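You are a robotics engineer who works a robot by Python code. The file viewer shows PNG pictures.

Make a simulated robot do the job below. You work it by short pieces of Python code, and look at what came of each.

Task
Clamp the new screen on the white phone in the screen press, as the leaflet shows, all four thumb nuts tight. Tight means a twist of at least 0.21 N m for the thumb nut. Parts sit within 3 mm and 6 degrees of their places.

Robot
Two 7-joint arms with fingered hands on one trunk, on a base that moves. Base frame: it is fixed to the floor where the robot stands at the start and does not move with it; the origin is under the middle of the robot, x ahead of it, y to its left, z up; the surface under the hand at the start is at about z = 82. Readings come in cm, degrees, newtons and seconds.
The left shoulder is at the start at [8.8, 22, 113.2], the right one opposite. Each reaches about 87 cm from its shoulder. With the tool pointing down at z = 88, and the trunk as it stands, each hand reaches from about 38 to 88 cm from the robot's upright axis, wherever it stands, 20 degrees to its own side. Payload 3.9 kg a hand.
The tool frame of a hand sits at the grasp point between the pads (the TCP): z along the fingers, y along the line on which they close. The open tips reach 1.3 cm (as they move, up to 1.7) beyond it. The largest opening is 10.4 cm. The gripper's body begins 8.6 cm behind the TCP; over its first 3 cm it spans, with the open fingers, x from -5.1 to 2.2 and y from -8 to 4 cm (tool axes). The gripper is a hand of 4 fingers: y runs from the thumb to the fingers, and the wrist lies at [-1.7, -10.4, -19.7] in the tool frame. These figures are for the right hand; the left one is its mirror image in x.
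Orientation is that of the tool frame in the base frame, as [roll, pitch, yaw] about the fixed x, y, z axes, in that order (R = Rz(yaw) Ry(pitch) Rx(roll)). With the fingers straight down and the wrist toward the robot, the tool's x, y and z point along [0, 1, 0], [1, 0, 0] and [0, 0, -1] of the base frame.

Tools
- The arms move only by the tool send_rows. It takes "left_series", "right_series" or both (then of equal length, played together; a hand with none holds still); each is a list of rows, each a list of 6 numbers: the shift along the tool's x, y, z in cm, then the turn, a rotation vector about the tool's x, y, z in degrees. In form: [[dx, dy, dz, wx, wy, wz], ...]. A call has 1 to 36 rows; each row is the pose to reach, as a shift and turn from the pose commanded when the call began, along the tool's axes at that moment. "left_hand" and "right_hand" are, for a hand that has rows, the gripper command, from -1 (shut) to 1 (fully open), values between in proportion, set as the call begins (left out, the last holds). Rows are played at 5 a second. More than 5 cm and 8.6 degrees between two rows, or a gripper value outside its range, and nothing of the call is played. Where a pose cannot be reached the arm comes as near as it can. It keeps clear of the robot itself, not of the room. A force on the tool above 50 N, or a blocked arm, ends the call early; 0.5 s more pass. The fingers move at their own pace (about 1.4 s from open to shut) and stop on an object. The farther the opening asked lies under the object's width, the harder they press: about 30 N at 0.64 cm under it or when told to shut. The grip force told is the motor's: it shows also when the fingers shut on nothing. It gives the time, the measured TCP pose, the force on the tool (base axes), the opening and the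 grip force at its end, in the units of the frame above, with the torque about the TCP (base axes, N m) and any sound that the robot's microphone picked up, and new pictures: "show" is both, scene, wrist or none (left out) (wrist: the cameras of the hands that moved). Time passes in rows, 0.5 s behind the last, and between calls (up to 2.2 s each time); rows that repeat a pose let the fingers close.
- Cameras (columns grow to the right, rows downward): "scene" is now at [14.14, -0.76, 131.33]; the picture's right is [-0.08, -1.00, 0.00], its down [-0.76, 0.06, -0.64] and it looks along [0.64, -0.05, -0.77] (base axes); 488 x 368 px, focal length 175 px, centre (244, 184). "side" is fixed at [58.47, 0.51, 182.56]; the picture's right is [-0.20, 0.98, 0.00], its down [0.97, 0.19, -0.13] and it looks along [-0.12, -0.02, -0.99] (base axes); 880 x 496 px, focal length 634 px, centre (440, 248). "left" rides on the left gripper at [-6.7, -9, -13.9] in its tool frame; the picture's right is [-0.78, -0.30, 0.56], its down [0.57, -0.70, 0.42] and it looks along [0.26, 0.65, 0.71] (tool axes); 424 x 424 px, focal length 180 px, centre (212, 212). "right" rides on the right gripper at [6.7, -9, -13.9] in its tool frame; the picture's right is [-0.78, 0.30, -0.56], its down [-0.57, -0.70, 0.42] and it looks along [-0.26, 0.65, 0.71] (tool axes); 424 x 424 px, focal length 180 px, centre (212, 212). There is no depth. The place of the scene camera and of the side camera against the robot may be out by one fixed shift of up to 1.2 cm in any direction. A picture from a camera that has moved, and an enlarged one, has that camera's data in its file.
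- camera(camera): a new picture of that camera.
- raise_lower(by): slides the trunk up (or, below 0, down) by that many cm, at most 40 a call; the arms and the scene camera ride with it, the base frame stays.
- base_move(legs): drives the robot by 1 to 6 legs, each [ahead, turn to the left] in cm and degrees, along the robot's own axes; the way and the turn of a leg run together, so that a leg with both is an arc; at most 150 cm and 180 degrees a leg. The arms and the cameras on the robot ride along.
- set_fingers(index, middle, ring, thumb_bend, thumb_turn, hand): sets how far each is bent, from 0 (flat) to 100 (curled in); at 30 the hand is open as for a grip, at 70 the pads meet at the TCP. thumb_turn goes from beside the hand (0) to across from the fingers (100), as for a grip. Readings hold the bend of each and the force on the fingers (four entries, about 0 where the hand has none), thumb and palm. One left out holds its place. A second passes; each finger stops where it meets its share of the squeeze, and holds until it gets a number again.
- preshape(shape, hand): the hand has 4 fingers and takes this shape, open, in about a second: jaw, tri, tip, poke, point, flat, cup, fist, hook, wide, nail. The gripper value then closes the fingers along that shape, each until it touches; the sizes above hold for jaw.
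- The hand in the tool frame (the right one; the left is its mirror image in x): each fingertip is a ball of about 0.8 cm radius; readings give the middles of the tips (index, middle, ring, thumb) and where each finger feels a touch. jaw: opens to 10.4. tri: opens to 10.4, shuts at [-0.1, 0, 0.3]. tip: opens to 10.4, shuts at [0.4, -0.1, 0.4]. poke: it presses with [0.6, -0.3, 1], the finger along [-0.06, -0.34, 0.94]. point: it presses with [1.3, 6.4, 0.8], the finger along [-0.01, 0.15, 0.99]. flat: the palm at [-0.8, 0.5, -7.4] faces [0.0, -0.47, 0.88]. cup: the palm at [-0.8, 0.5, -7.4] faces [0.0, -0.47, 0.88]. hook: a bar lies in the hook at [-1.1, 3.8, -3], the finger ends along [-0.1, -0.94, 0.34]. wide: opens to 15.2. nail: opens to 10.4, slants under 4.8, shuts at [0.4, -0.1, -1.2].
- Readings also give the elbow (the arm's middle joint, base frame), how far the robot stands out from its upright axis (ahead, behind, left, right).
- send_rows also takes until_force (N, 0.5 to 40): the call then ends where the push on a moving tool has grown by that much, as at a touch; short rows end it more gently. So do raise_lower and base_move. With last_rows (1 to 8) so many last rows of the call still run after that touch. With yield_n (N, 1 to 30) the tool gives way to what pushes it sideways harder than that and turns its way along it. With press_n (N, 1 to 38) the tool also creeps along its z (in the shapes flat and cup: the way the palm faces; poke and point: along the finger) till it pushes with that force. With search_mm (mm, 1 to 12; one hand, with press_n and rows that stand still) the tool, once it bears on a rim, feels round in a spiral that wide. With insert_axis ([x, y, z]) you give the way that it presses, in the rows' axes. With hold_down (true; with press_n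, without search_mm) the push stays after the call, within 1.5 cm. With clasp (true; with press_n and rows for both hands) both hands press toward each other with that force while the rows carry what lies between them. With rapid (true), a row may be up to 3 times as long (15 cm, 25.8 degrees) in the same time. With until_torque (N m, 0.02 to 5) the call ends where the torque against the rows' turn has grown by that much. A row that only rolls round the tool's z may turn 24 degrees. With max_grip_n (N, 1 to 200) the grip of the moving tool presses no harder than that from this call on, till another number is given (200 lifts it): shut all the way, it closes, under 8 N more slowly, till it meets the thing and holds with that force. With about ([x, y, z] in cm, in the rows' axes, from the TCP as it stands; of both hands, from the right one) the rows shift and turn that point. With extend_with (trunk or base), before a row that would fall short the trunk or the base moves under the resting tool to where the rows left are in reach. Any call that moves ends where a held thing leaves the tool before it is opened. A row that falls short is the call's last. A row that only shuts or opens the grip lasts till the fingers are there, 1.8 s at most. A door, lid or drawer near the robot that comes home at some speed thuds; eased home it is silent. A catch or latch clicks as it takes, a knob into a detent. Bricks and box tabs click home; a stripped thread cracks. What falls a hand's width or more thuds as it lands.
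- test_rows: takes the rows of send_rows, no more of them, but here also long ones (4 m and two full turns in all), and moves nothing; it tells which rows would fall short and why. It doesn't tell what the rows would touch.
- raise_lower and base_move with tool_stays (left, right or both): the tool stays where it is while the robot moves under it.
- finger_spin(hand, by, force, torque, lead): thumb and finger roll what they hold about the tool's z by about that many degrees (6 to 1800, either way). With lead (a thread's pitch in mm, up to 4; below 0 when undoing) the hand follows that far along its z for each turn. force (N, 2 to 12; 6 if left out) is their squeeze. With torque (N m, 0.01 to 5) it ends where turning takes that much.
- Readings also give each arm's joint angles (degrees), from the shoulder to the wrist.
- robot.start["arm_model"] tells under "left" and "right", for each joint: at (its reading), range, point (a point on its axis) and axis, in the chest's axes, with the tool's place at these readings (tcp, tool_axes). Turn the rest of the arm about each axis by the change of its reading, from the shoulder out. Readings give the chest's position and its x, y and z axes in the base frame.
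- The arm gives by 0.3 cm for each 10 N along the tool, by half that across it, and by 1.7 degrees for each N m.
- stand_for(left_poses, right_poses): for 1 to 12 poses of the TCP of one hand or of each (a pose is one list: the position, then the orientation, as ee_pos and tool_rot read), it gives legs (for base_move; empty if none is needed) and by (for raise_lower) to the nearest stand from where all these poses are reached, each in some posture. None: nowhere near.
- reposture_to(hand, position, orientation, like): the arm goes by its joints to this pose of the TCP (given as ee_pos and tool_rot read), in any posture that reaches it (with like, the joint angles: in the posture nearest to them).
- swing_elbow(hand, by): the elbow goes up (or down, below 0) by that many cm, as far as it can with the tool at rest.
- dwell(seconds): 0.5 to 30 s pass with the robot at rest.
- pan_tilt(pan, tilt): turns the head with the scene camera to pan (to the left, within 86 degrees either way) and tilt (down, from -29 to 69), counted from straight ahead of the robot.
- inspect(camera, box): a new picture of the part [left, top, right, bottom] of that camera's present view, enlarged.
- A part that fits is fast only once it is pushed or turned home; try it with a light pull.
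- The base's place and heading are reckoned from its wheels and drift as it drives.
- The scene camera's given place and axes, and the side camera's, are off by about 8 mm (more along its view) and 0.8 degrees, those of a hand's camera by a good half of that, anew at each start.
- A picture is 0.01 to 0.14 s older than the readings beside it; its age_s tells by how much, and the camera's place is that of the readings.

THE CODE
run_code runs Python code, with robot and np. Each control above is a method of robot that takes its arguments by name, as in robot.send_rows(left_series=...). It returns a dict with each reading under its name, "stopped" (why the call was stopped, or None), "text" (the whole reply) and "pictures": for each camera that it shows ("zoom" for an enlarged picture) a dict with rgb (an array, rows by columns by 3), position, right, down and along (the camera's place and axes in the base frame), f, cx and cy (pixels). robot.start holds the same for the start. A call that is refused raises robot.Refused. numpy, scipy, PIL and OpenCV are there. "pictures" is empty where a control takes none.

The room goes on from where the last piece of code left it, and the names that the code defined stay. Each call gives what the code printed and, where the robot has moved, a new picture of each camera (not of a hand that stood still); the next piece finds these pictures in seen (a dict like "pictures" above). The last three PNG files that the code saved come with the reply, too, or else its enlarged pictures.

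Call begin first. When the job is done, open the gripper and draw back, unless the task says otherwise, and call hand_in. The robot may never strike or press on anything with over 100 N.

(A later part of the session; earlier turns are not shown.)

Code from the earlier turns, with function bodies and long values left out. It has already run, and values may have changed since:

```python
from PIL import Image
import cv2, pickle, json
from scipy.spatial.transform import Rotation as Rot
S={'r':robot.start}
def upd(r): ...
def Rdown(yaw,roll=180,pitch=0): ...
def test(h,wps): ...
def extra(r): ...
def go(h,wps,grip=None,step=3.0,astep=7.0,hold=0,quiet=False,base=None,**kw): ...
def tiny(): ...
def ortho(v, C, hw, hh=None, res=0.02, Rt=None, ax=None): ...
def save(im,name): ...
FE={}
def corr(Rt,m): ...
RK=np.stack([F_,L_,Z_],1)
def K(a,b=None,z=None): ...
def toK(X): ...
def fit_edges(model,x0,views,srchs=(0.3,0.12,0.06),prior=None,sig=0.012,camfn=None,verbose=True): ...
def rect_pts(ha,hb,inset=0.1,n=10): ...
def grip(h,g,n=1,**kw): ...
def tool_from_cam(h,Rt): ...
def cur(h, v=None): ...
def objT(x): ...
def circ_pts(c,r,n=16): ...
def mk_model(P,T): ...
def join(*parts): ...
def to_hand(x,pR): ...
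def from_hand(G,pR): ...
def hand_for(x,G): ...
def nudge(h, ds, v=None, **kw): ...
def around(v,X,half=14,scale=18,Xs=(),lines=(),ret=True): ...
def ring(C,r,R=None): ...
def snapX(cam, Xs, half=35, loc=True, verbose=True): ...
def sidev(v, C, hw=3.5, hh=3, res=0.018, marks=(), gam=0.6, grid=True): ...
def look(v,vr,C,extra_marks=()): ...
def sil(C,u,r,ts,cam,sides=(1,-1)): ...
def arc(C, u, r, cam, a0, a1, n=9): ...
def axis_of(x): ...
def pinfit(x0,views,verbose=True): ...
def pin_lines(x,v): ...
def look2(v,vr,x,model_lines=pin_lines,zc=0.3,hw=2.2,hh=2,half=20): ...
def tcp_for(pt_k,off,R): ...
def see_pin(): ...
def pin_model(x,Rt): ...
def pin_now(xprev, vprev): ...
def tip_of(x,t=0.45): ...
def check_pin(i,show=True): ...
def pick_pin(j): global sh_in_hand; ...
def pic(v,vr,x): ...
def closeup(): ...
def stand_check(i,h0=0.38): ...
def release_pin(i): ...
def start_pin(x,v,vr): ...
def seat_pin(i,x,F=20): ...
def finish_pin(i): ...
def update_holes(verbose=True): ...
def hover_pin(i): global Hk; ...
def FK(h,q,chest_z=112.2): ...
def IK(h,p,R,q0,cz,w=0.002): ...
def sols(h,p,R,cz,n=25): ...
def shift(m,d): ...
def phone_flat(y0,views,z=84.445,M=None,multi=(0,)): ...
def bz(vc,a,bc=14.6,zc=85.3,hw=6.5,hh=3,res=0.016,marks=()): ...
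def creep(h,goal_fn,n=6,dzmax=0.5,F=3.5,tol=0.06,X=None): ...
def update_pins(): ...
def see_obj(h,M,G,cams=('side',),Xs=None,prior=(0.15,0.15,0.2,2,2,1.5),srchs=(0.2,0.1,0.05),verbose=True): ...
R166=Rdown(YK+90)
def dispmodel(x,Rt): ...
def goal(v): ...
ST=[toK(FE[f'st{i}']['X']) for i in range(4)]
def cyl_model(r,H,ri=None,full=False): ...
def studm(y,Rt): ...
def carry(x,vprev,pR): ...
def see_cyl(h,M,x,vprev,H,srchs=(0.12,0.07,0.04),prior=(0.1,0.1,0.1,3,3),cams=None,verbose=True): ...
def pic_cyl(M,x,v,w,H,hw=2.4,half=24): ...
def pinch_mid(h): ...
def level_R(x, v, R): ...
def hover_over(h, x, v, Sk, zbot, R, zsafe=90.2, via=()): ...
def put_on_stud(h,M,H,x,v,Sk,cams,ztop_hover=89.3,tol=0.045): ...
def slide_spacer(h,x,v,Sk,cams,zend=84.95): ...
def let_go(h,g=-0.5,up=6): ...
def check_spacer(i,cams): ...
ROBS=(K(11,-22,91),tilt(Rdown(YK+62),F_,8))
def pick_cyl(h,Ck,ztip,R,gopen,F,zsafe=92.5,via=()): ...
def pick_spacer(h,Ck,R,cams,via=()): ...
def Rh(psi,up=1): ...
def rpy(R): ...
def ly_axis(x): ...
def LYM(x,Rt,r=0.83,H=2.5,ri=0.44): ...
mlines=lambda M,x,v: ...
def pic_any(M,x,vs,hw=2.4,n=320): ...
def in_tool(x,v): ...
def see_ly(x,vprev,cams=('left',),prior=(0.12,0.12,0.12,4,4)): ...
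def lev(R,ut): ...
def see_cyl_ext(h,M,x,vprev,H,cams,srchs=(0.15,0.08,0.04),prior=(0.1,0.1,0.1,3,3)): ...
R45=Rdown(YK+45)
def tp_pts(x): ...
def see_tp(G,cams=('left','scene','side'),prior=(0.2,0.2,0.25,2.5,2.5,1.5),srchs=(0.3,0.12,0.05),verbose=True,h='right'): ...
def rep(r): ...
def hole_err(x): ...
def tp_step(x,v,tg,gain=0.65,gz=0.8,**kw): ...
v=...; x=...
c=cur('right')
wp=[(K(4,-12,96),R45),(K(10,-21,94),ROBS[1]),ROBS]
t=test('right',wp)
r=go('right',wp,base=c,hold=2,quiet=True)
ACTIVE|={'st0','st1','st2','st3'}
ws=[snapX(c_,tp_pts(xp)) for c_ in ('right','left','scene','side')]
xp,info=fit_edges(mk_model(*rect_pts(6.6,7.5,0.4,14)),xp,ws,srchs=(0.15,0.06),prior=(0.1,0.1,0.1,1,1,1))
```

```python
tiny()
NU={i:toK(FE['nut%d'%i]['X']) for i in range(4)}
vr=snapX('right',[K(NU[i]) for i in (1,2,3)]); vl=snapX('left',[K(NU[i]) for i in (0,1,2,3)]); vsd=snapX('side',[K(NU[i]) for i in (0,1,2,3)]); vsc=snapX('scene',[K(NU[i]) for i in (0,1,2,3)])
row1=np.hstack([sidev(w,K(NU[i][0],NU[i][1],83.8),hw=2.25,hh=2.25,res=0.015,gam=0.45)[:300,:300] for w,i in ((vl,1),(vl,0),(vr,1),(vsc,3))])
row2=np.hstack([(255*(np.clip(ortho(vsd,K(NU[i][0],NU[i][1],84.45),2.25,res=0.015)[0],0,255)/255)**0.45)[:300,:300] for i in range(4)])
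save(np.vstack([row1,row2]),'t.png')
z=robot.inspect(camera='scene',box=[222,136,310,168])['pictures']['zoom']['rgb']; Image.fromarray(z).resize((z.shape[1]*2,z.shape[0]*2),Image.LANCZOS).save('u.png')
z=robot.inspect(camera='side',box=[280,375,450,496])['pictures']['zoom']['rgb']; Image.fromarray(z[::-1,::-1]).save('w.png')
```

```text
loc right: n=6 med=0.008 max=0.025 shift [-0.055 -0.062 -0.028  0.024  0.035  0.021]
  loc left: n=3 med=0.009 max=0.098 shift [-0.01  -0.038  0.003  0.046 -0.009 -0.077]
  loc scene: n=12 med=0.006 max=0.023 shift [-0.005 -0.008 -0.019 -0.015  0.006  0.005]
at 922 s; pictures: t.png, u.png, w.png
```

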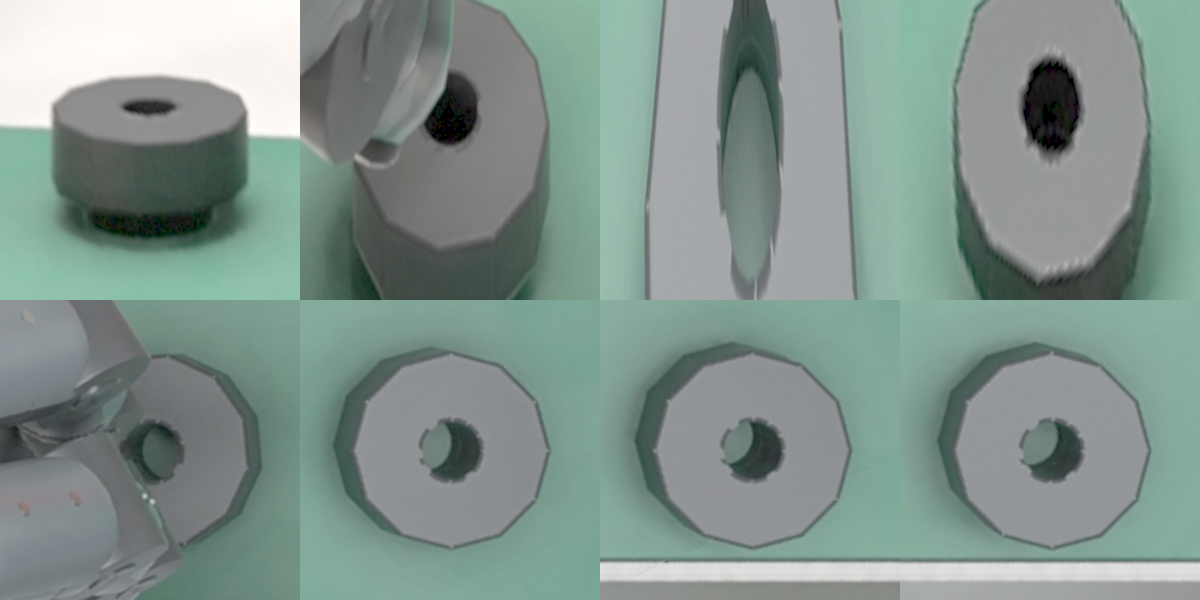

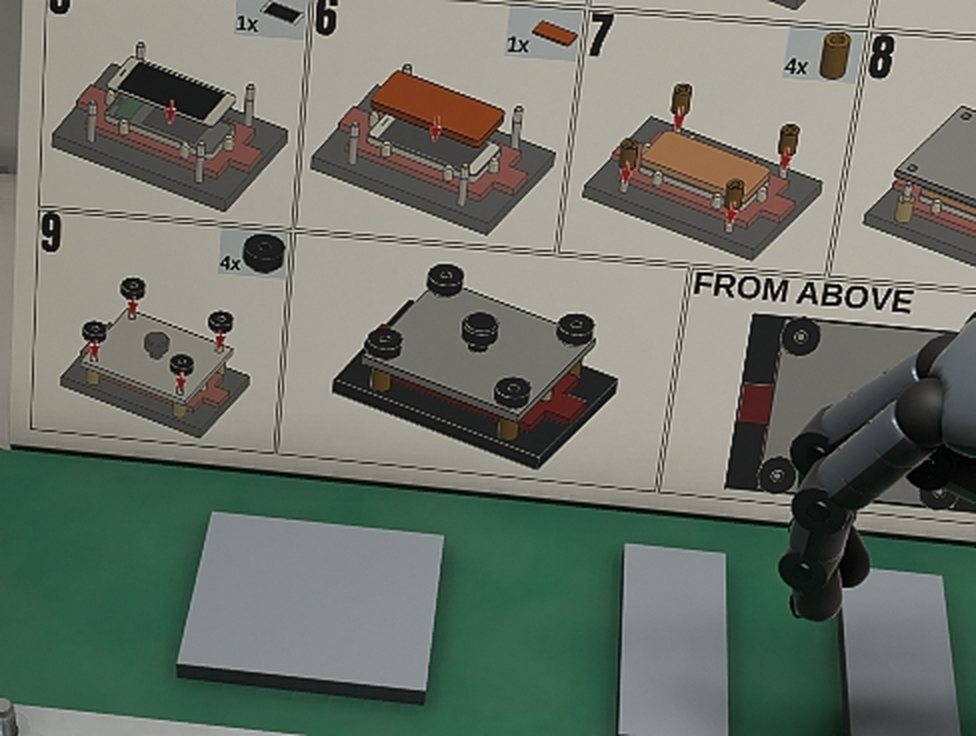

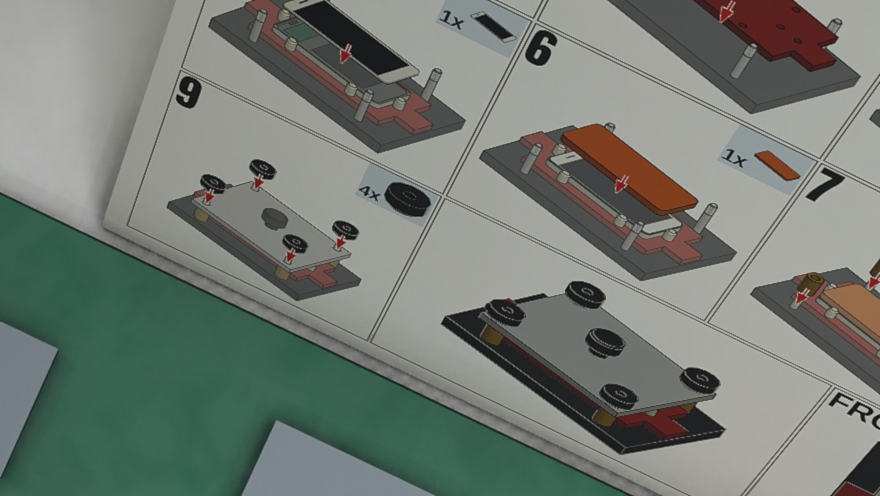

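```python
tiny()
def nut_model(Rc=1.49,H=1.6,hh=1.1,ri=0.44):
    an=np.radians(np.arange(13)*30.); V=np.stack([Rc*np.cos(an),Rc*np.sin(an),0*an],1)
    P=[];T=[];N=[]
    for i in range(12):
        for t in (0.3,0.7):
            P.append(V[i]*(1-t)+V[i+1]*t); d=V[i+1]-V[i]; T.append(d/np.linalg.norm(d)); m=V[i]+V[i+1]; N.append(m/np.linalg.norm(m))
    P,T,N=map(np.array,(P,T,N)); hole=circ_pts((0,0,H),ri,14)
    PP=np.concatenate([P+[0,0,H],P+[0,0,H-hh],hole[0]]); TT=np.concatenate([T,T,hole[1]])
    def m(x,Rt):
        R,t=objT(x); d=R.T@(Rt[1]-t); d/=np.linalg.norm(d)
        vis=np.r_[np.ones(24,bool),N@d>0.15,np.ones(14,bool)]
        return t+PP@R.T,TT@R.T,0,vis
    return m
def mlines(M,x,v):
    m=M(x,v['Rt']); ok=m[3] if len(m)>3 else np.ones(len(m[0]),bool)
    return [np.array([p-0.03*t,p+0.03*t]) for p,t in zip(m[0][ok],m[1][ok])]
XN={}
for i in (1,2,3,0):
    f=lambda y,Rt:nut_model(y[3],y[4],y[5],y[6])(np.r_[y[0],y[1],82.84,0,0,y[2]],Rt)
    y,info=fit_edges(f,[NU[i][0],NU[i][1],0,1.49,1.6,1.1,0.44],[vr,vl,vsd,vsc],srchs=(0.15,0.06),prior=[0.1,0.1,5,0.05,0.1,0.1,0.05])
    XN[i]=np.r_[y[0],y[1],82.84,0,0,y[2]]
NM=nut_model(1.48,1.6,1.1,0.43)
PLM=rect_pts(6.6,7.5,0.5,12); Rp_,tp_=objT(xp); PLW=(tp_+PLM[0]@Rp_.T,PLM[1]@Rp_.T)
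save(pic_any(NM,XN[1]+[0,0,0,0,0,0],[vr,vl,vsd,vsc],hw=3,n=320),'t.png')
```

```text
fit [  1.51  -24.772  -0.798   1.476   1.601   1.048   0.44 ] n 176 inl 0.63 med 0.017
fit [ -4.979 -24.798   0.493   1.479   1.593   1.086   0.441] n 145 inl 0.74 med 0.013
fit [ -4.99  -19.295  -0.258   1.482   1.629   1.131   0.436] n 169 inl 0.69 med 0.008
fit [ 7.851 22.424 -8.895  1.486  1.611  1.089  0.426] n 162 inl 0.70 med 0.014
at 922 s; pictures: t.png
```

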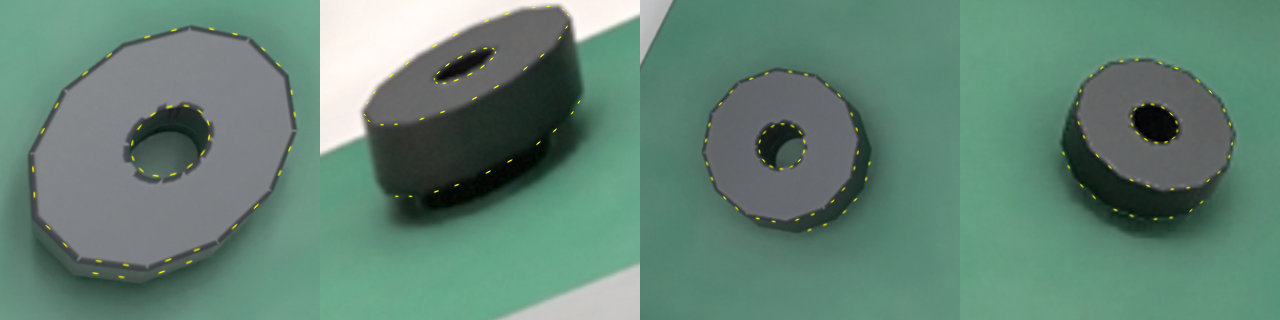

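```python
tiny()
NM=nut_model(1.475,1.6,1.1,0.435)
def ref_plate(v,verbose=False):
    Rt0=v['Rt']
    m,info=fit_edges(lambda y,Rt:PLW,np.zeros(6),[v],srchs=(0.15,0.06),prior=[0.04]*6,camfn=lambda w,y:corr(Rt0,y),verbose=verbose,sig=0.02)
    v['Rt']=corr(Rt0,m); v['pl']=(info['n'],round(info['inl'],2))
    if v['cam'] in('left','right'): v['tool']=tool_from_cam(v['cam'],v['Rt'])
    return v
PLP=[K(a,b,87.75) for a in (-5.8,0,5.8) for b in (-6.7,0,6.7) if a or b]
def snapP(c_,Xs,plate=True):
    v=snapX(c_,list(Xs)+(PLP if plate and c_!='side' else []),verbose=False)
    return ref_plate(v) if plate and c_!='side' else v
def see_nut(h,G,cams,plate=True,prior=(0.12,0.12,0.12,3,3,4),srchs=(0.2,0.1,0.05),x0=None):
    xa=from_hand(G,cur(h)) if x0 is None else x0; C=K(xa[:3])+[0,0,1.2]
    v=snapP(h,[C],plate); ws=[snapP(c_,[C],plate) for c_ in cams]
    xa=from_hand(G,v['tool']) if x0 is None else x0
    Rz=Rot.from_rotvec([0,0,xa[5]],degrees=True)
    x,info=fit_edges(NM,xa,[v]+ws,srchs=srchs,prior=prior,verbose=False)
    return x,v,ws,xa,info
def lean(x):
    u=Rot.from_rotvec(x[3:6],degrees=True).apply([0,0,1]); return np.degrees(u[:2]/u[2])
def wrap(x):
    R=Rot.from_rotvec(x[3:6],degrees=True); yaw=R.as_euler('xyz',degrees=True)[2]; k=np.round(yaw/30)
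    return np.r_[x[:3],(R*Rot.from_rotvec([0,0,-30*k],degrees=True)).as_rotvec(degrees=True)]
def pick_nut(h,i,R,cams,F=10,via=()):
    global ACTIVE
    ACTIVE-={'nut%d'%i}
    v=pick_cyl(h,XN[i][:3],83.92,R,-0.15,F,via=via,zsafe=92.5)
    ff=S['r'][h+'_finger forces']; assert min(ff[0],ff[1])>0.8 and ff[4]>2,ff
    x,v,ws,x0,info=see_nut(h,None,cams,plate=False,x0=XN[i],prior=(0.2,0.2,0.05,2,2,6)); print('gripped',x,info['inl']); G=to_hand(x,v['tool'])
    r=nudge(h,[[0,0,0.5]],step=0.12,hold=5,quiet=True); print(r['stopped'],r[h+'_finger forces'],r.get(h+'_mean force'))
    for k in range(2):
        x,v,ws,x0,info=see_nut(h,G,cams,plate=False); G=to_hand(x,v['tool']); print('  ',x,'drift',x-x0,info['inl'],S['r'][h+'_finger forces'])
        if k==0: upd(robot.dwell(seconds=2.5))
    save(pic_any(NM,x+[0,0,0.,0,0,0],[v]+ws,hw=3.2,n=330),'t.png')
    return x,v,G
for yy in (166,196,226):
    for i in (1,3,2,0):
        print(yy,i,test('right',[(K(ST[i][0],ST[i][1],93),Rdown(121)),(K(ST[i][0],ST[i][1],90.5),Rdown(yy)),(K(ST[i][0],ST[i][1],90.5),Rdown(121)),(K(ST[i][0],ST[i][1],90.5),Rdown(76))]).split('\n')[0][:150])
cams=['left','scene','side']
x,v,G=pick_nut('right',1,R45,cams)
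```

```text
166 1 every row is in reach
166 3 every row is in reach
166 2 every row is in reach
166 0 every row is in reach
196 1 every row is in reach
196 3 every row is in reach
196 2 every row is in reach
196 0 every row is in reach
226 1 every row is in reach
226 3 every row is in reach
226 2 every row is in reach
226 0 every row is in reach
opening 4.49 [[1.03, 2.98, 0.46], [-1.15, 3.02, 0.4], [-0.06, -3.09, 0.12]]
before pinch [ 0.089  0.056 -0.02 ]
pinch 2.22 [2.1, 4.3, 0.0, 0.0, 6.5, 0.1] [[0.77, 1.75, 0.41], [-1.12, 1.68, 0.36], [0.02, -2.1, 0.29]] [0.03, -0.25, 0.31]
gripped [  1.468 -24.805  82.857   1.552   0.933  -0.762] 0.7586206896551724
None [2.2, 4.1, 0.0, 0.0, 6.5, 0.1] [0.21, 0.15, -0.07]
   [  1.525 -24.871  83.313   1.809   1.36   -2.249] drift [ 0.005  0.004 -0.02   0.292  0.421 -1.468] 0.6837606837606838 [2.2, 4.1, 0.0, 0.0, 6.5, 0.1]
   [  1.524 -24.857  83.313   2.24    1.345  -1.879] drift [ 0.     0.012  0.001  0.428 -0.02   0.376] 0.6974789915966386 [2.2, 4.2, 0.1, 0.0, 6.3, 0.1]
at 937 s; pictures: scene, right, side, t.png
```

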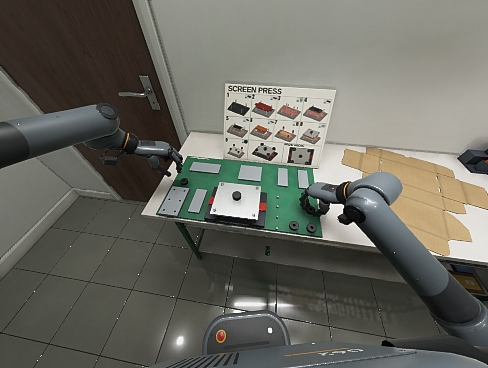

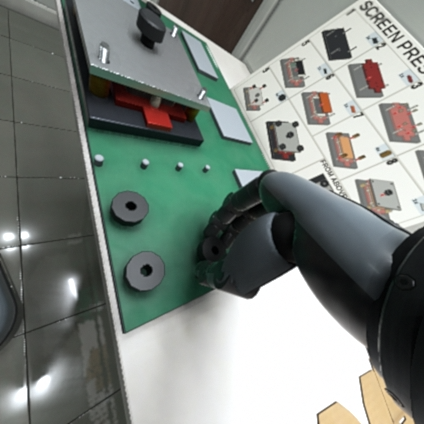

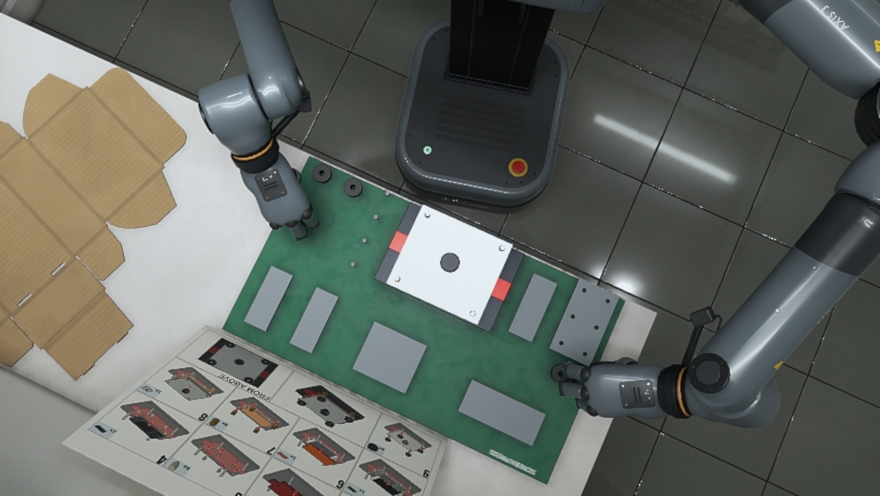

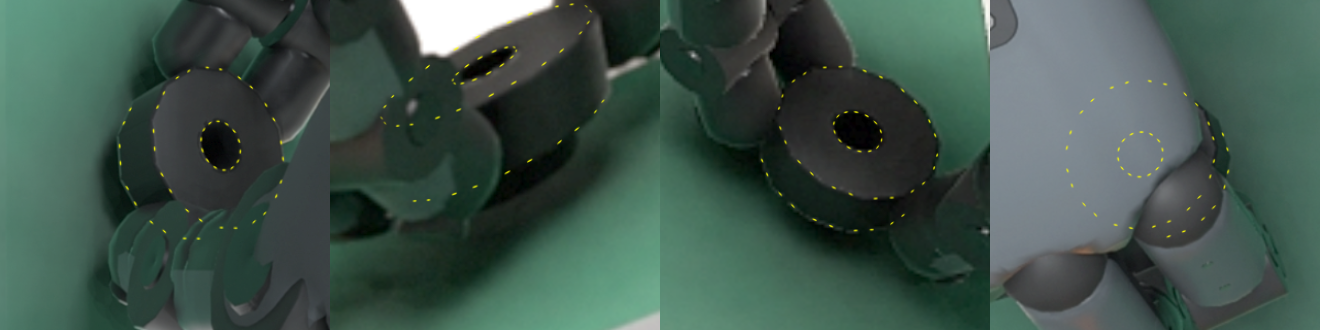

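```python
tiny()
def nut_hand(G,R,pk):
    R=lev(R,G[0][:,2]); return K(pk)-R@G[1],R
def wrapG(G,pR):
    return to_hand(wrap(from_hand(G,pR)),pR)
def smooth(c,wps,n):
    # eased path through the way points
    P=[c]+list(wps); L=[max(np.linalg.norm(P[i+1][0]-P[i][0]),0.25*np.degrees(Rot.from_matrix(P[i+1][1]@P[i][1].T).magnitude())) for i in range(len(wps))]
    cs=np.r_[0,np.cumsum(L)]; u=np.linspace(0,1,n+1)[1:]; s=(0.6*(1-np.cos(np.pi*u))/2+0.4*u)*cs[-1]; out=[]
    for q in s:
        i=min(np.searchsorted(cs,q,side='right')-1,len(L)-1); t=(q-cs[i])/L[i]
        out.append((P[i][0]+(P[i+1][0]-P[i][0])*t,Rot.from_rotvec(Rot.from_matrix(P[i+1][1]@P[i][1].T).as_rotvec()*t).as_matrix()@P[i][1]))
    return out
def nut_over(h,G,Sk,R,zsafe=90.6,via=(),n=30):
    c=cur(h); p,R=nut_hand(G,R,[Sk[0],Sk[1],89.7])
    wp=[(np.r_[c[0][:2],p[2]+zsafe-89.7],c[1])]+list(via)+[(p+[0,0,zsafe-89.7],R),(p,R)]
    t=test(h,wp); assert t.startswith('every'),t
    r=go(h,smooth(c,wp,n),base=c,step=4,astep=8,hold=3,quiet=True); print('carried',r['stopped'],r[h+'_opening'],r[h+'_finger forces'],r[h+'_joint angles']); assert not r['stopped']
    return wrapG(G,cur(h))
ACTIVE-={'st1'}
G=nut_over('right',G,ST[1],R166)
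cams=['left','scene']
x,v,ws,x0,info=see_nut('right',G,cams); G=to_hand(x,v['tool']); print(x-np.r_[ST[1][:2],0,0,0,0],lean(x),x-x0,info['inl'],[w.get('pl') for w in [v]+ws])
save(pic_any(NM,x,[v]+ws,hw=3.2,n=400),'t.png')
```

```text
carried None 1.98 [2.4, 5.6, 0.0, 0.0, 7.7, 0.0] [32.6, 37.8, -26.5, 116.1, 67.7, -83.6, -21.9]
[ 0.141 -0.077 89.973 -1.287 -2.221 14.564] [-2.362  0.993] [ 0.066 -0.028 -0.021 -1.353 -2.277  1.885] 0.6666666666666666 [(38, 0.97), (48, 0.92), (46, 0.93)]
at 943 s; pictures: scene, right, side, t.png
```

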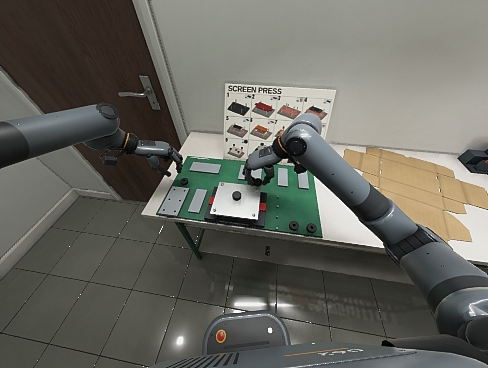

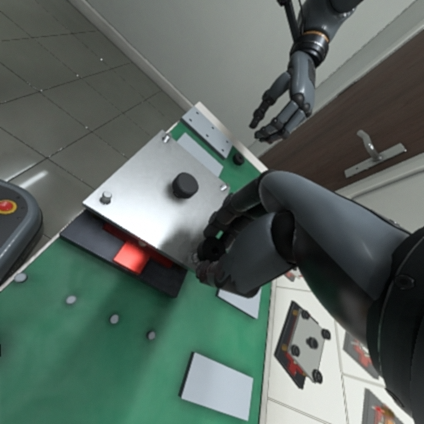

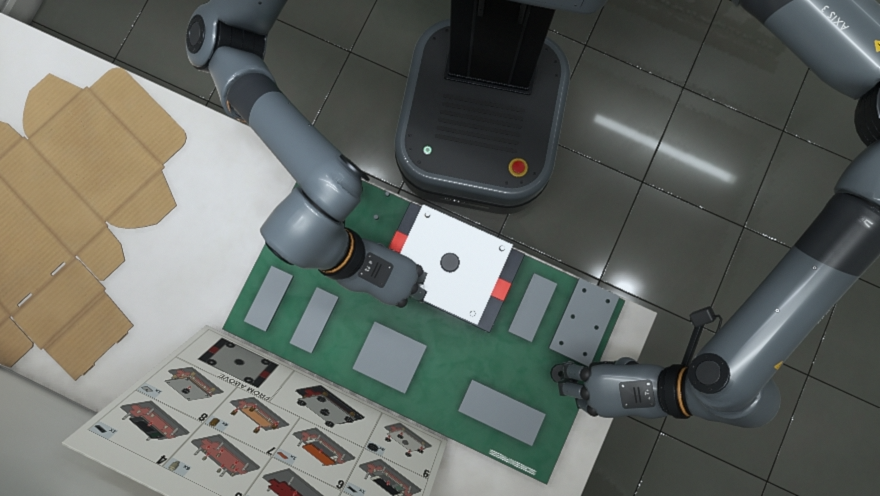

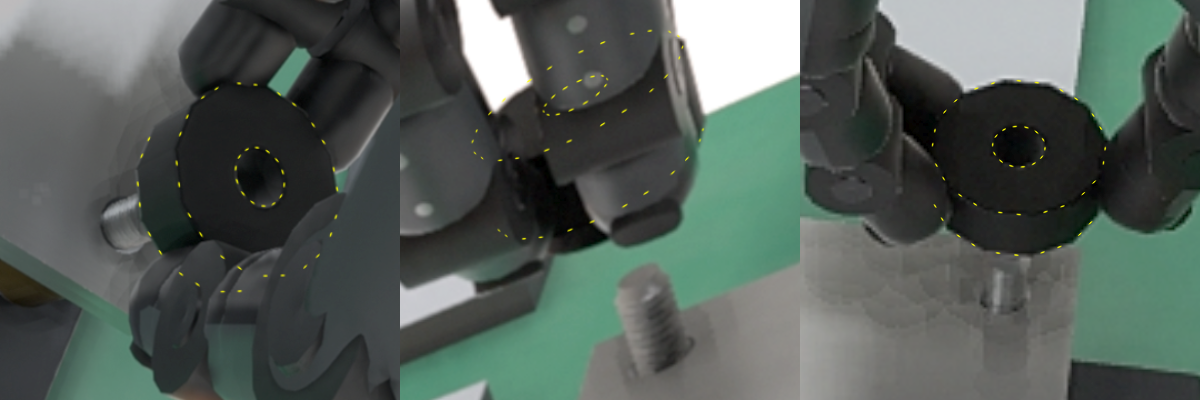

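```python
tiny()
def nut_align(h,x,v,Sk,cams,z=89.25,n=9,tol=0.05):
    for k in range(n):
        e=x[:2]-Sk[:2]; ln=lean(x)
        if np.hypot(*e)<tol and x[2]<z+0.12 and np.hypot(*ln)<1.6: break
        G=to_hand(x,v['tool']); xg=x.copy(); xg[:2]-=0.6*e; xg[2]+=max(-0.35,min(0.1,z-x[2]))
        if np.hypot(*ln)>0.8:
            Rn=Rot.from_rotvec(x[3:6],degrees=True); u=Rn.apply([0,0,1]); xg[3:6]=(Rot.from_rotvec(0.6*np.cross(u,[0,0,1]))*Rn).as_rotvec(degrees=True)
        r=go(h,[hand_for(xg,G)],base=v['tool'],hold=1,quiet=True,step=0.25,astep=1.5)
        x,v,ws,x0,info=see_nut(h,G,cams); print('  ',(x[:3]-np.r_[Sk[:2],0]),lean(x),round(info['inl'],2),r[h+'_finger forces'])
    return x,v
x,v=nut_align('right',x,v,ST[1],cams)
G=to_hand(x,v['tool']); x,v,ws,x0,info=see_nut('right',G,cams); print(x[:3]-np.r_[ST[1][:2],0],lean(x),info)
save(pic_any(NM,x,[v]+ws,hw=3.2,n=400),'t.png')
```

```text
[-0.103 -0.094 89.473] [-0.464  1.832] 0.72 [3.1, 5.3, 0.0, 0.0, 8.0, 0.1]
   [ 0.021 -0.105 89.285] [ 0.187 -0.159] 0.7 [3.1, 5.3, 0.0, 0.0, 8.1, 0.0]
   [ 0.019 -0.112 89.27 ] [-0.126  0.748] 0.72 [3.0, 5.5, 0.0, 0.1, 8.1, 0.1]
   [ 0.012  0.002 89.157] [-0.524  0.472] 0.63 [3.1, 5.4, 0.1, 0.0, 8.1, 0.1]
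[ 0.    -0.022 89.178] [-0.45   1.203] {'n': 88, 'inl': 0.6590909090909091, 'med': 0.01617264654002092, 'sd': array([0.008, 0.011, 0.005, 0.397, 0.252, 1.041])}
at 946 s; pictures: scene, right, side, t.png
```

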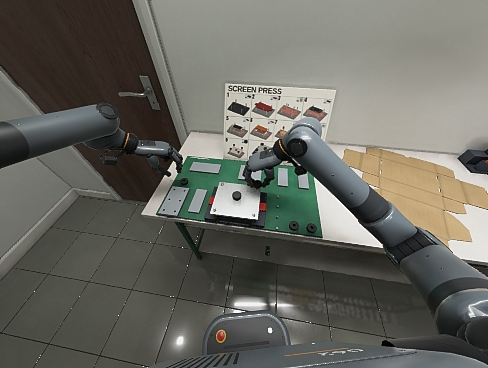

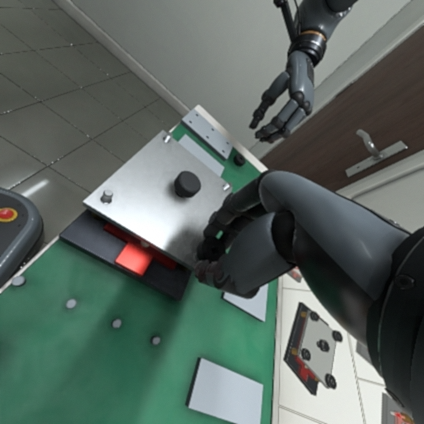

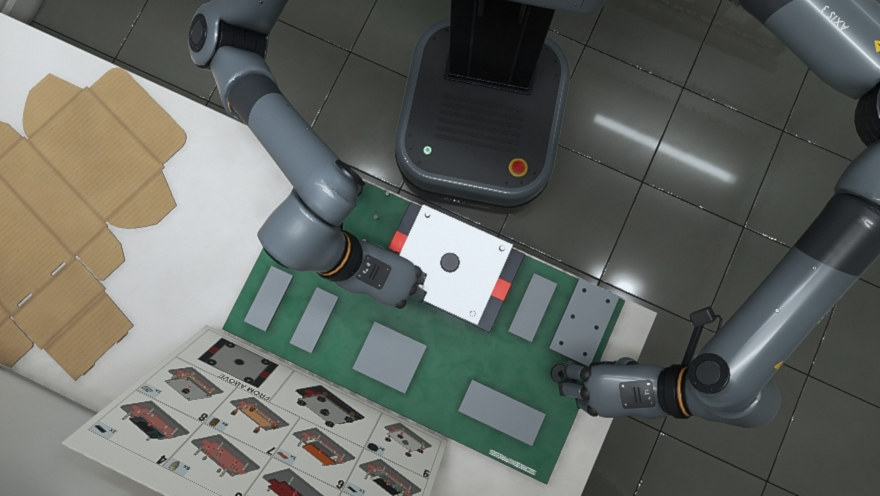

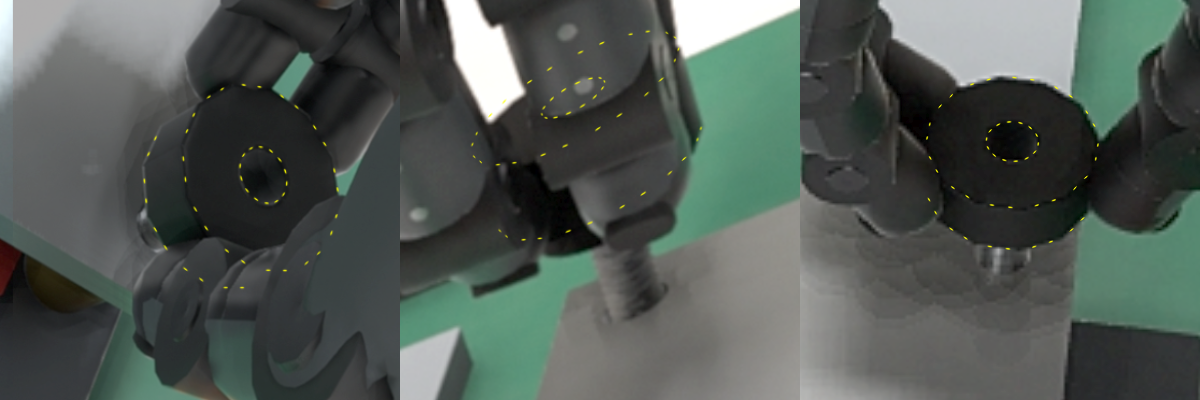

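```python
tiny()
G=to_hand(x,v['tool'])
r=nudge('right',[[0,0.01,-1.2]],step=0.06,hold=1,until_force=2.5,quiet=True); extra(r); print(r['right_ft_force'],r['right_finger forces'])
r=upd(robot.dwell(seconds=0.6)); print(r['right_mean force'],r['right_torque'])
x,v,ws,x0,info=see_nut('right',G,cams); print(x-np.r_[ST[1][:2],0,0,0,0],lean(x),x-x0,info['inl'])
save(pic_any(NM,x,[v]+ws,hw=3.2,n=400),'t.png')
```

```text
>> right joints allow a turn about the tool's z of: [110.0, -170.0] | stopped in row 19 (right hand): the force on the tool changed by as much as was asked; the commanded pose now lies on the row's line, as far along as the tool got
[0.8, -0.7, 0.0] [2.7, 6.1, 0.0, 0.1, 9.1, 0.0]
[-0.34, -0.75, 0.82] [-0.03, 0.0, 0.01]
[-0.011 -0.017 88.263 -0.115  0.234 13.317] [0.219 0.141] [ 0.035 -0.    -0.027  1.158  0.597  0.179] 0.654320987654321
at 950 s; pictures: scene, right, side, t.png
```

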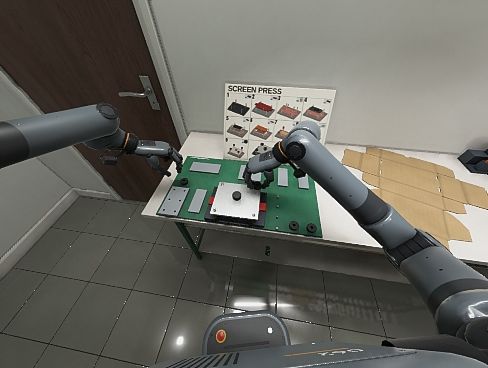

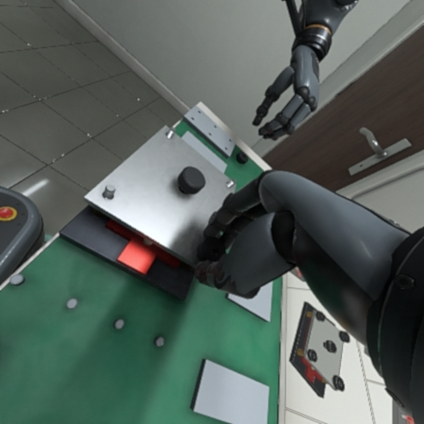

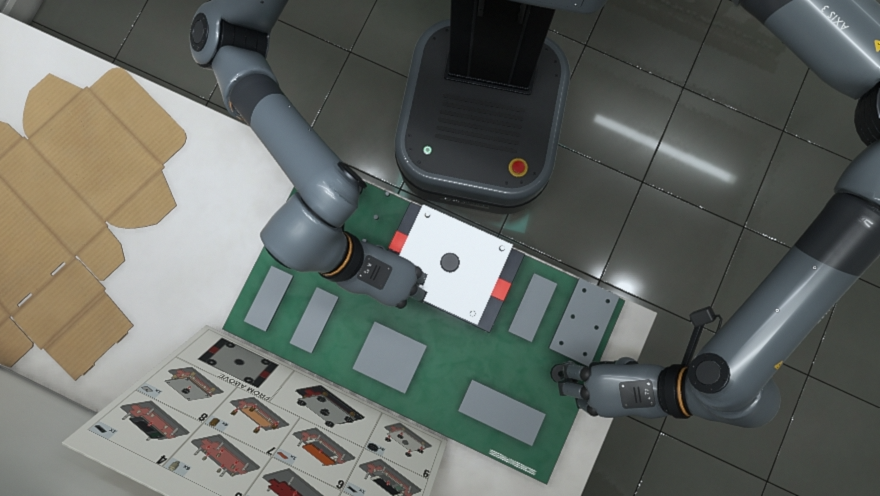

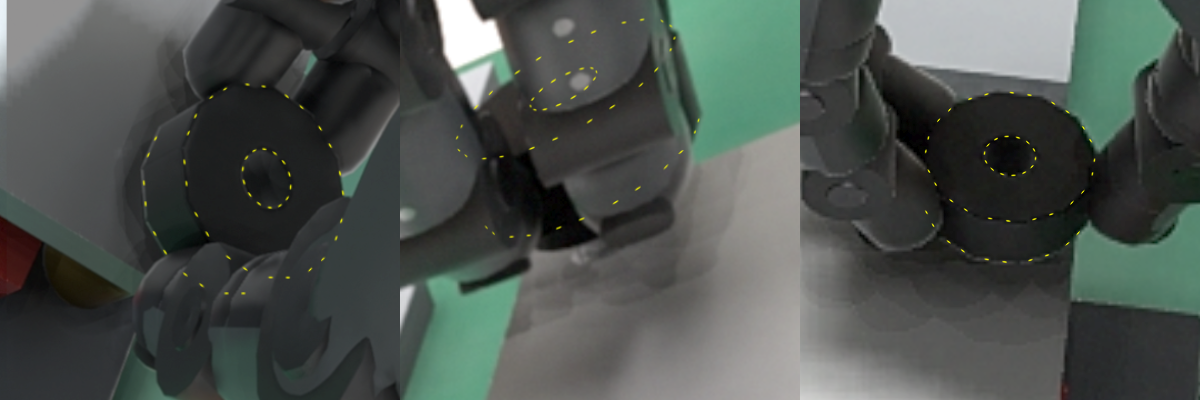

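```python
tiny()
G=to_hand(x,v['tool'])
r=nudge('right',[[0,0,-0.12]],step=0.03,hold=1,until_force=3.5,quiet=True); extra(r)
r=upd(robot.dwell(seconds=0.6)); print(r['right_mean force'],r['right_torque'])
x,v,ws,x0,info=see_nut('right',G,cams); print(x-np.r_[ST[1][:2],0,0,0,0],lean(x),x-x0,info['inl'])
def turn_wps(c,Sk,deg,n,lead=0.125):
    A=K(Sk[0],Sk[1],0); out=[]
    for t in np.linspace(0,1,n+1)[1:]:
        Q=Rot.from_rotvec([0,0,-deg*t],degrees=True).as_matrix()
        out.append((A+Q@(c[0]-A)-[0,0,lead*deg*t/360],Q@c[1]))
    return out
G=to_hand(x,v['tool'])
wp=turn_wps(v['tool'],ST[1],84,14)
t=test('right',wp[1::2]); assert t.startswith('every'),t
r=go('right',wp,base=v['tool'],hold=2,quiet=True,until_torque=0.15); extra(r); print(r['right_ft_force'],r['right_torque'],r['right_finger forces'],r['right_tool_rot'])
G=wrapG(G,cur('right'))
x,v,ws,x0,info=see_nut('right',G,cams); print(x-np.r_[ST[1][:2],0,0,0,0],lean(x),x-x0,info['inl'])
save(pic_any(NM,x,[v]+ws,hw=3.2,n=400),'t.png')
```

```text
>> right joints allow a turn about the tool's z of: [110.0, -170.0]
[-0.56, -0.44, 0.38] [0.01, 0.06, 0.0]
[-0.022 -0.015 88.271  0.131  0.471 13.302] [ 0.482 -0.075] [-0.025 -0.004  0.01   0.246  0.236 -0.048] 0.6049382716049383
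   >> right joints allow a turn about the tool's z of: [20.0, -250.0]
[-0.3, -1.1, -0.8] [-0.01, -0.03, 0.03] [1.7, 5.1, 0.1, 0.0, 6.1, 0.1] [179.3, 1.0, 82.4]
[ 0.003 -0.016 88.21   0.387  0.128 -8.19 ] [ 0.1   -0.395] [ 0.002 -0.071 -0.086 -0.255 -0.074  2.152] 0.7530864197530864
at 956 s; pictures: scene, right, side, t.png
```

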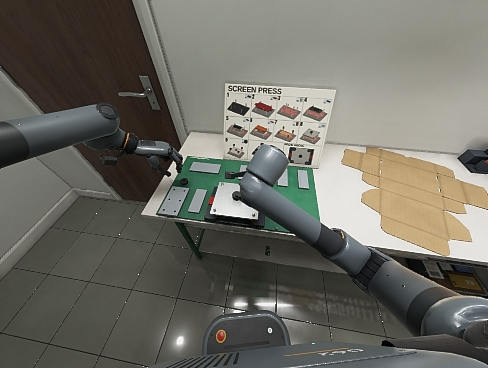

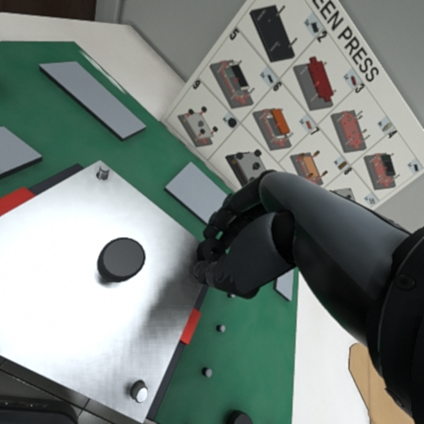

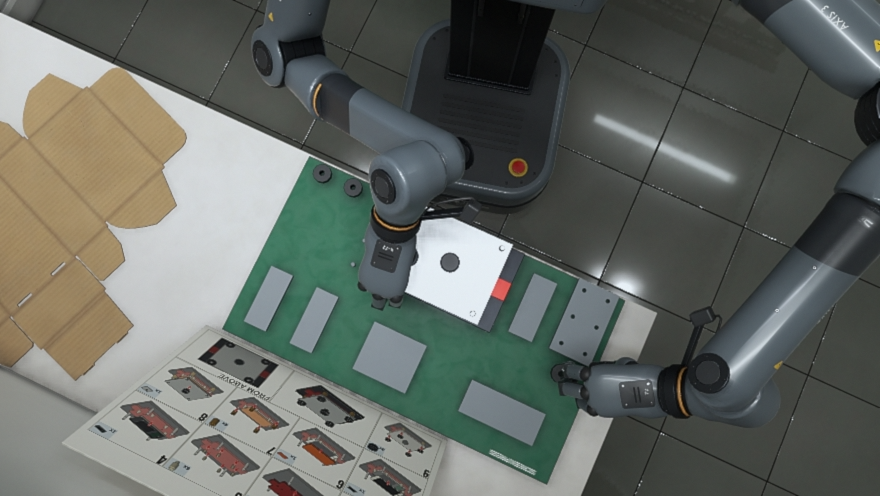

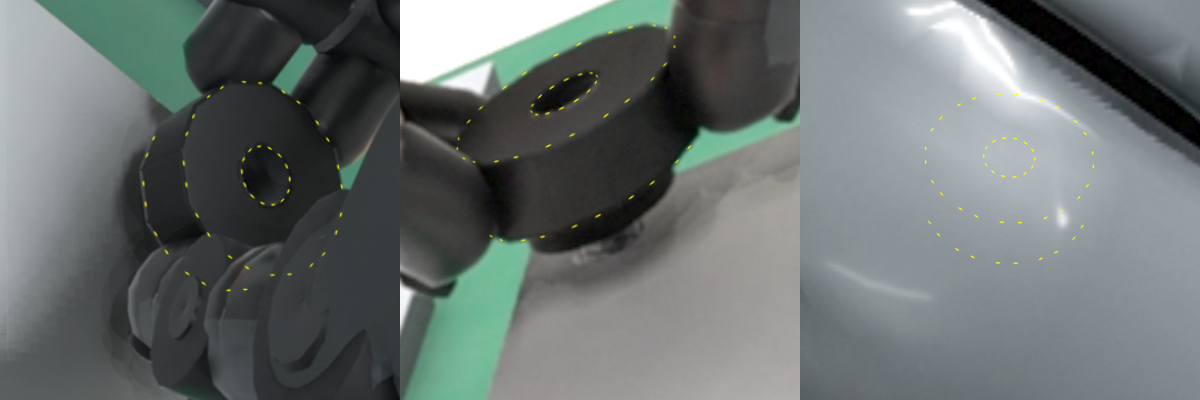

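```python
tiny()
PM={'right':np.array([-0.1,0.02,0.35]),'left':np.array([0.1,0.02,0.35])}
def nut_pose(h,Sk,zb,yaw):
    R=Rdown(yaw); return K(Sk[0],Sk[1],max(zb+1.08,88.92))-R@PM[h],R
def yaw_of(R): return np.degrees(np.arctan2(R[1,0],R[0,0]))
def look_nut(h,Sk,zb,cams,yaw0=None):
    C=K(Sk[0],Sk[1],zb+1.2); v=snapP(h,[C]); ws=[snapP(c_,[C]) for c_ in cams]; best=None
    for y0 in ((-10,0,10) if yaw0 is None else (yaw0,)):
        x,info=fit_edges(NM,[Sk[0],Sk[1],zb,0,0,y0],[v]+ws,srchs=(0.15,0.08,0.05),prior=(0.05,0.05,0.12,1.5,1.5,8),verbose=False)
        if best is None or info['inl']>best[1]['inl']: best=(x,info)
    return best[0],v,ws,best[1]
def back_to(h,Sk,zb,yaw,g=-0.2):
    r=grip(h,g,4); c=cur(h); y0=yaw_of(c[1]); y0+=360*np.round((140-y0)/360)
    n=max(2,int(np.ceil(abs(yaw-y0)/7.5)))
    wp=[nut_pose(h,Sk,zb+0.15*np.sin(np.pi*t),y0+(yaw-y0)*t) for t in np.linspace(0,1,n+1)[1:]]
    r=go(h,wp,base=c,astep=8.4,hold=2,quiet=True); assert not r['stopped'],r['stopped']
def centre(h,Sk,zb,yaw,v,n=3):
    tg=nut_pose(h,Sk,zb,yaw)[0]
    for k in range(n):
        d=RK.T@(tg-v['tool'][0])
        if np.abs(d[:2]).max()<0.09 and abs(d[2])<0.1: break
        r=nudge(h,[d*[0.65,0.65,0.8]],step=0.2,hold=1,quiet=True); v=snapP(h,[K(Sk)])
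    return v
def stroke(h,Sk,zb,y_from,y_to,cams,F=9,tq=0.1,lead=0.15,dstep=6):
    back_to(h,Sk,zb,y_from)
    x,v,ws,info=look_nut(h,Sk,zb,cams); zb=x[2]
    v=centre(h,Sk,zb,y_from,v)
    r=grip(h,-1,7,max_grip_n=F); ff=r[h+'_finger forces']; mf=r[h+'_mean force']
    c=snapP(h,[K(Sk)])['tool']; deg=y_from-y_to
    r=go(h,turn_wps(c,Sk,deg,int(np.ceil(deg/dstep)),lead),base=c,astep=8.4,hold=1,quiet=True,until_torque=tq)
    turned=(yaw_of(c[1])-yaw_of(cur(h)[1]))%360
    print('z %.3f'%zb,'off',(x[:2]-Sk[:2]).round(2),'lean',lean(x).round(1),'inl %.2f'%info['inl'],'grip',ff[:2],ff[4],mf,'| turned %.0f'%turned,r[h+'_ft_force'],r[h+'_torque'],r['stopped'], [ (k,r[k]) for k in r if 'sound' in k or 'heard' in k])
    return zb,turned,r
zb=88.22
for k in range(3):
    zb,turned,r=stroke('right',ST[1],zb,200,80,cams)
    if r['stopped']: break
    zb-=0.04
```

```text
z 88.229 off [-0.02 -0.03] lean [1.  0.3] inl 0.73 grip [4.4, 4.0] 7.6 [-0.25, 0.33, 0.04] | turned 120 [-1.8, 0.2, -2.0] [0.03, 0.01, 0.02] None []
z 88.188 off [-0.02 -0.02] lean [1.1 0.1] inl 0.75 grip [5.8, 3.4] 8.5 [0.17, 0.46, 0.04] | turned 120 [0.9, -2.5, -0.1] [-0.04, 0.02, 0.06] None []
z 88.143 off [-0.01 -0.02] lean [0.6 0.1] inl 0.81 grip [2.1, 3.5] 6.6 [0.1, -0.35, -0.13] | turned 120 [-2.3, 0.4, -0.9] [0.01, 0.05, 0.0] None []
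at 997 s; pictures: scene, side, t.png
```

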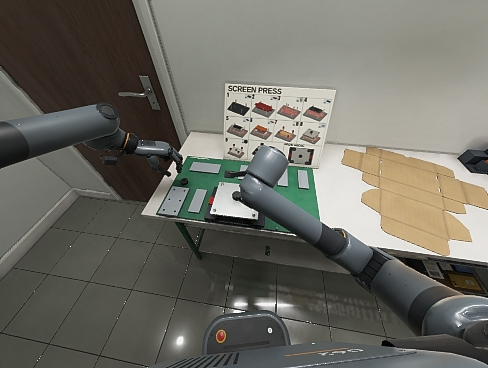

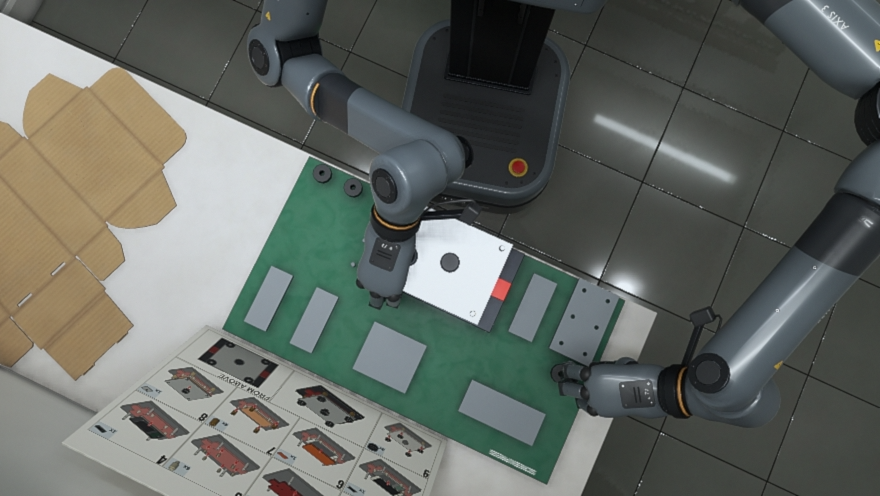

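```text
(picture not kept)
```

```python
tiny()
for k in range(10):
    zb,turned,r=stroke('right',ST[1],zb,200,80,cams,F=11,tq=0.09,lead=0.125)
    zb-=0.125*turned/360
    if r['stopped'] or zb<87.74: break
print(zb)
```

```text
z 88.109 off [-0.01 -0.02] lean [1.1 0.3] inl 0.76 grip [6.5, 4.3] 8.8 [-0.94, 0.74, 0.13] | turned 120 [0.1, -0.5, -0.4] [-0.01, 0.01, 0.02] None []
z 88.068 off [-0.01 -0.02] lean [ 0.7 -0. ] inl 0.74 grip [4.8, 4.7] 8.6 [-0.19, 0.29, 0.05] | turned 120 [-2.2, -1.9, 0.6] [0.0, 0.02, 0.02] None []
z 88.022 off [ 0.01 -0.02] lean [0.5 0.2] inl 0.76 grip [3.9, 5.3] 9.4 [-0.41, 0.14, -0.02] | turned 120 [0.0, 0.8, 0.7] [0.01, -0.06, -0.01] None []
z 87.988 off [-0.01 -0.03] lean [0.9 0.4] inl 0.74 grip [5.7, 2.6] 6.8 [-0.79, 0.51, 0.27] | turned 120 [-0.2, -2.6, 0.7] [0.0, -0.03, 0.04] None []
z 87.940 off [ 0.   -0.02] lean [0.6 0.3] inl 0.76 grip [4.4, 5.0] 10.2 [-0.13, -0.31, 0.26] | turned 120 [-1.8, 0.4, 0.4] [0.02, -0.03, 0.03] None []
z 87.888 off [ 0.01 -0.  ] lean [ 0.4 -0.5] inl 0.70 grip [2.7, 4.2] 6.2 [-0.09, 0.24, 0.2] | turned 120 [-0.7, -0.6, 0.3] [0.05, -0.03, 0.03] None []
z 87.851 off [-0.01 -0.01] lean [0.7 0.1] inl 0.70 grip [4.5, 5.6] 10.2 [0.46, 0.04, -0.06] | turned 120 [-0.5, -2.4, -2.1] [-0.07, 0.0, 0.01] None []
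z 87.824 off [-0.01 -0.02] lean [0.7 0.4] inl 0.69 grip [2.6, 4.0] 6.3 [-0.21, 0.1, 0.28] | turned 120 [0.2, 1.6, 0.4] [0.03, 0.0, 0.02] None []
z 87.769 off [ 0.01 -0.  ] lean [-0.5 -1.5] inl 0.67 grip [4.1, 5.2] 8.2 [0.02, 0.63, 0.07] | turned 75 [-0.9, 0.2, 0.0] [-0.01, 0.06, 0.09] stopped in row 13 (right hand): the torque grew by the amount asked; the commanded pose is now the measured one []
87.74284983632205
at 1115 s; pictures: scene, right, side, t.png
```

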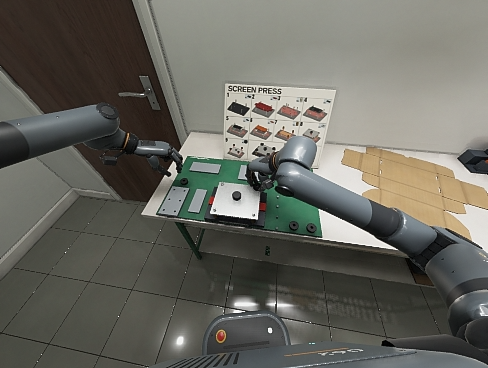

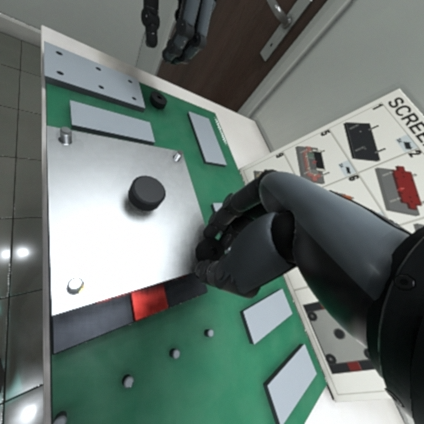

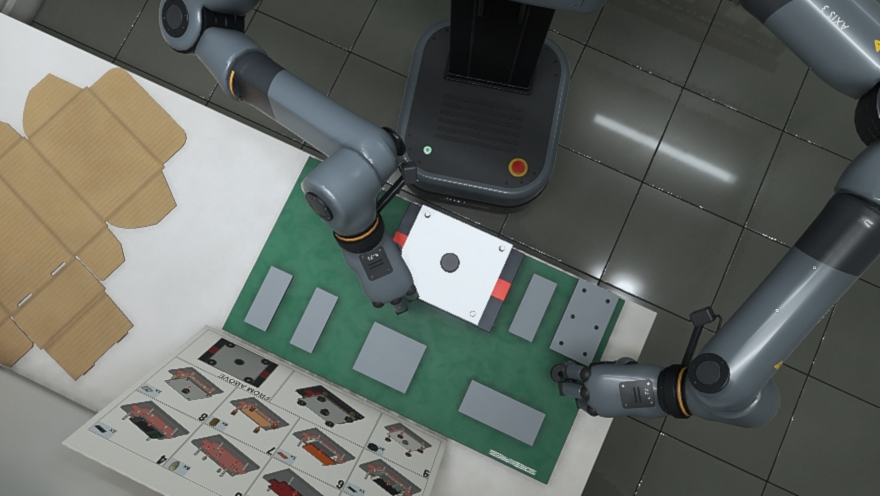

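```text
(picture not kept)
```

```python
tiny()
def leave(h,up=5):
    r=grip(h,-0.2,5)
    r=nudge(h,[[0,0,1],[0,0,up]],step=0.8,hold=1,until_force=4,quiet=True); assert not r['stopped'],r['stopped']
leave('right')
x,v,ws,info=look_nut('right',ST[1],87.75,['left','scene']); print(x-np.r_[ST[1][:2],0,0,0,0],info['inl'])
x,v,G=pick_nut('right',3,R45,['left','scene','side'],F=11)
```

```text
[ 0.001  0.013 87.751  0.626  0.159  1.035] 0.8115942028985508
Traceback (most recent call last):
  File "code147", line 7, in <module>
    x,v,G=pick_nut('right',3,R45,['left','scene','side'],F=11)
          ~~~~~~~~^^^^^^^^^^^^^^^^^^^^^^^^^^^^^^^^^^^^^^^^^^^^
  File "code140", line 28, in pick_nut
    v=pick_cyl(h,XN[i][:3],83.92,R,-0.15,F,via=via,zsafe=92.5)
  File "code100", line 12, in pick_cyl
    t=test(h,wp+[(K(tg),R)]); assert t.startswith('every'),t
                                     ~~~~~~~~~~~~^^^^^^^^^
AssertionError: right hand would fall short: row 2, 3, 4 (row 2: the arm would meet the robot's body; short by 3.2 cm and 1.0 degrees; another posture of the arm reaches the last pose; with extend_with the robot looks for a place from which the rows are in reach)
right fingertips at the last pose, as now bent (base frame): [[41.3, -15.3, 84.1], [42.5, -17.0, 84.0], [40.4, -20.5, 89.9], [36.9, -19.1, 84.2]]
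at 1119 s; pictures: scene, right, side, t.png
```

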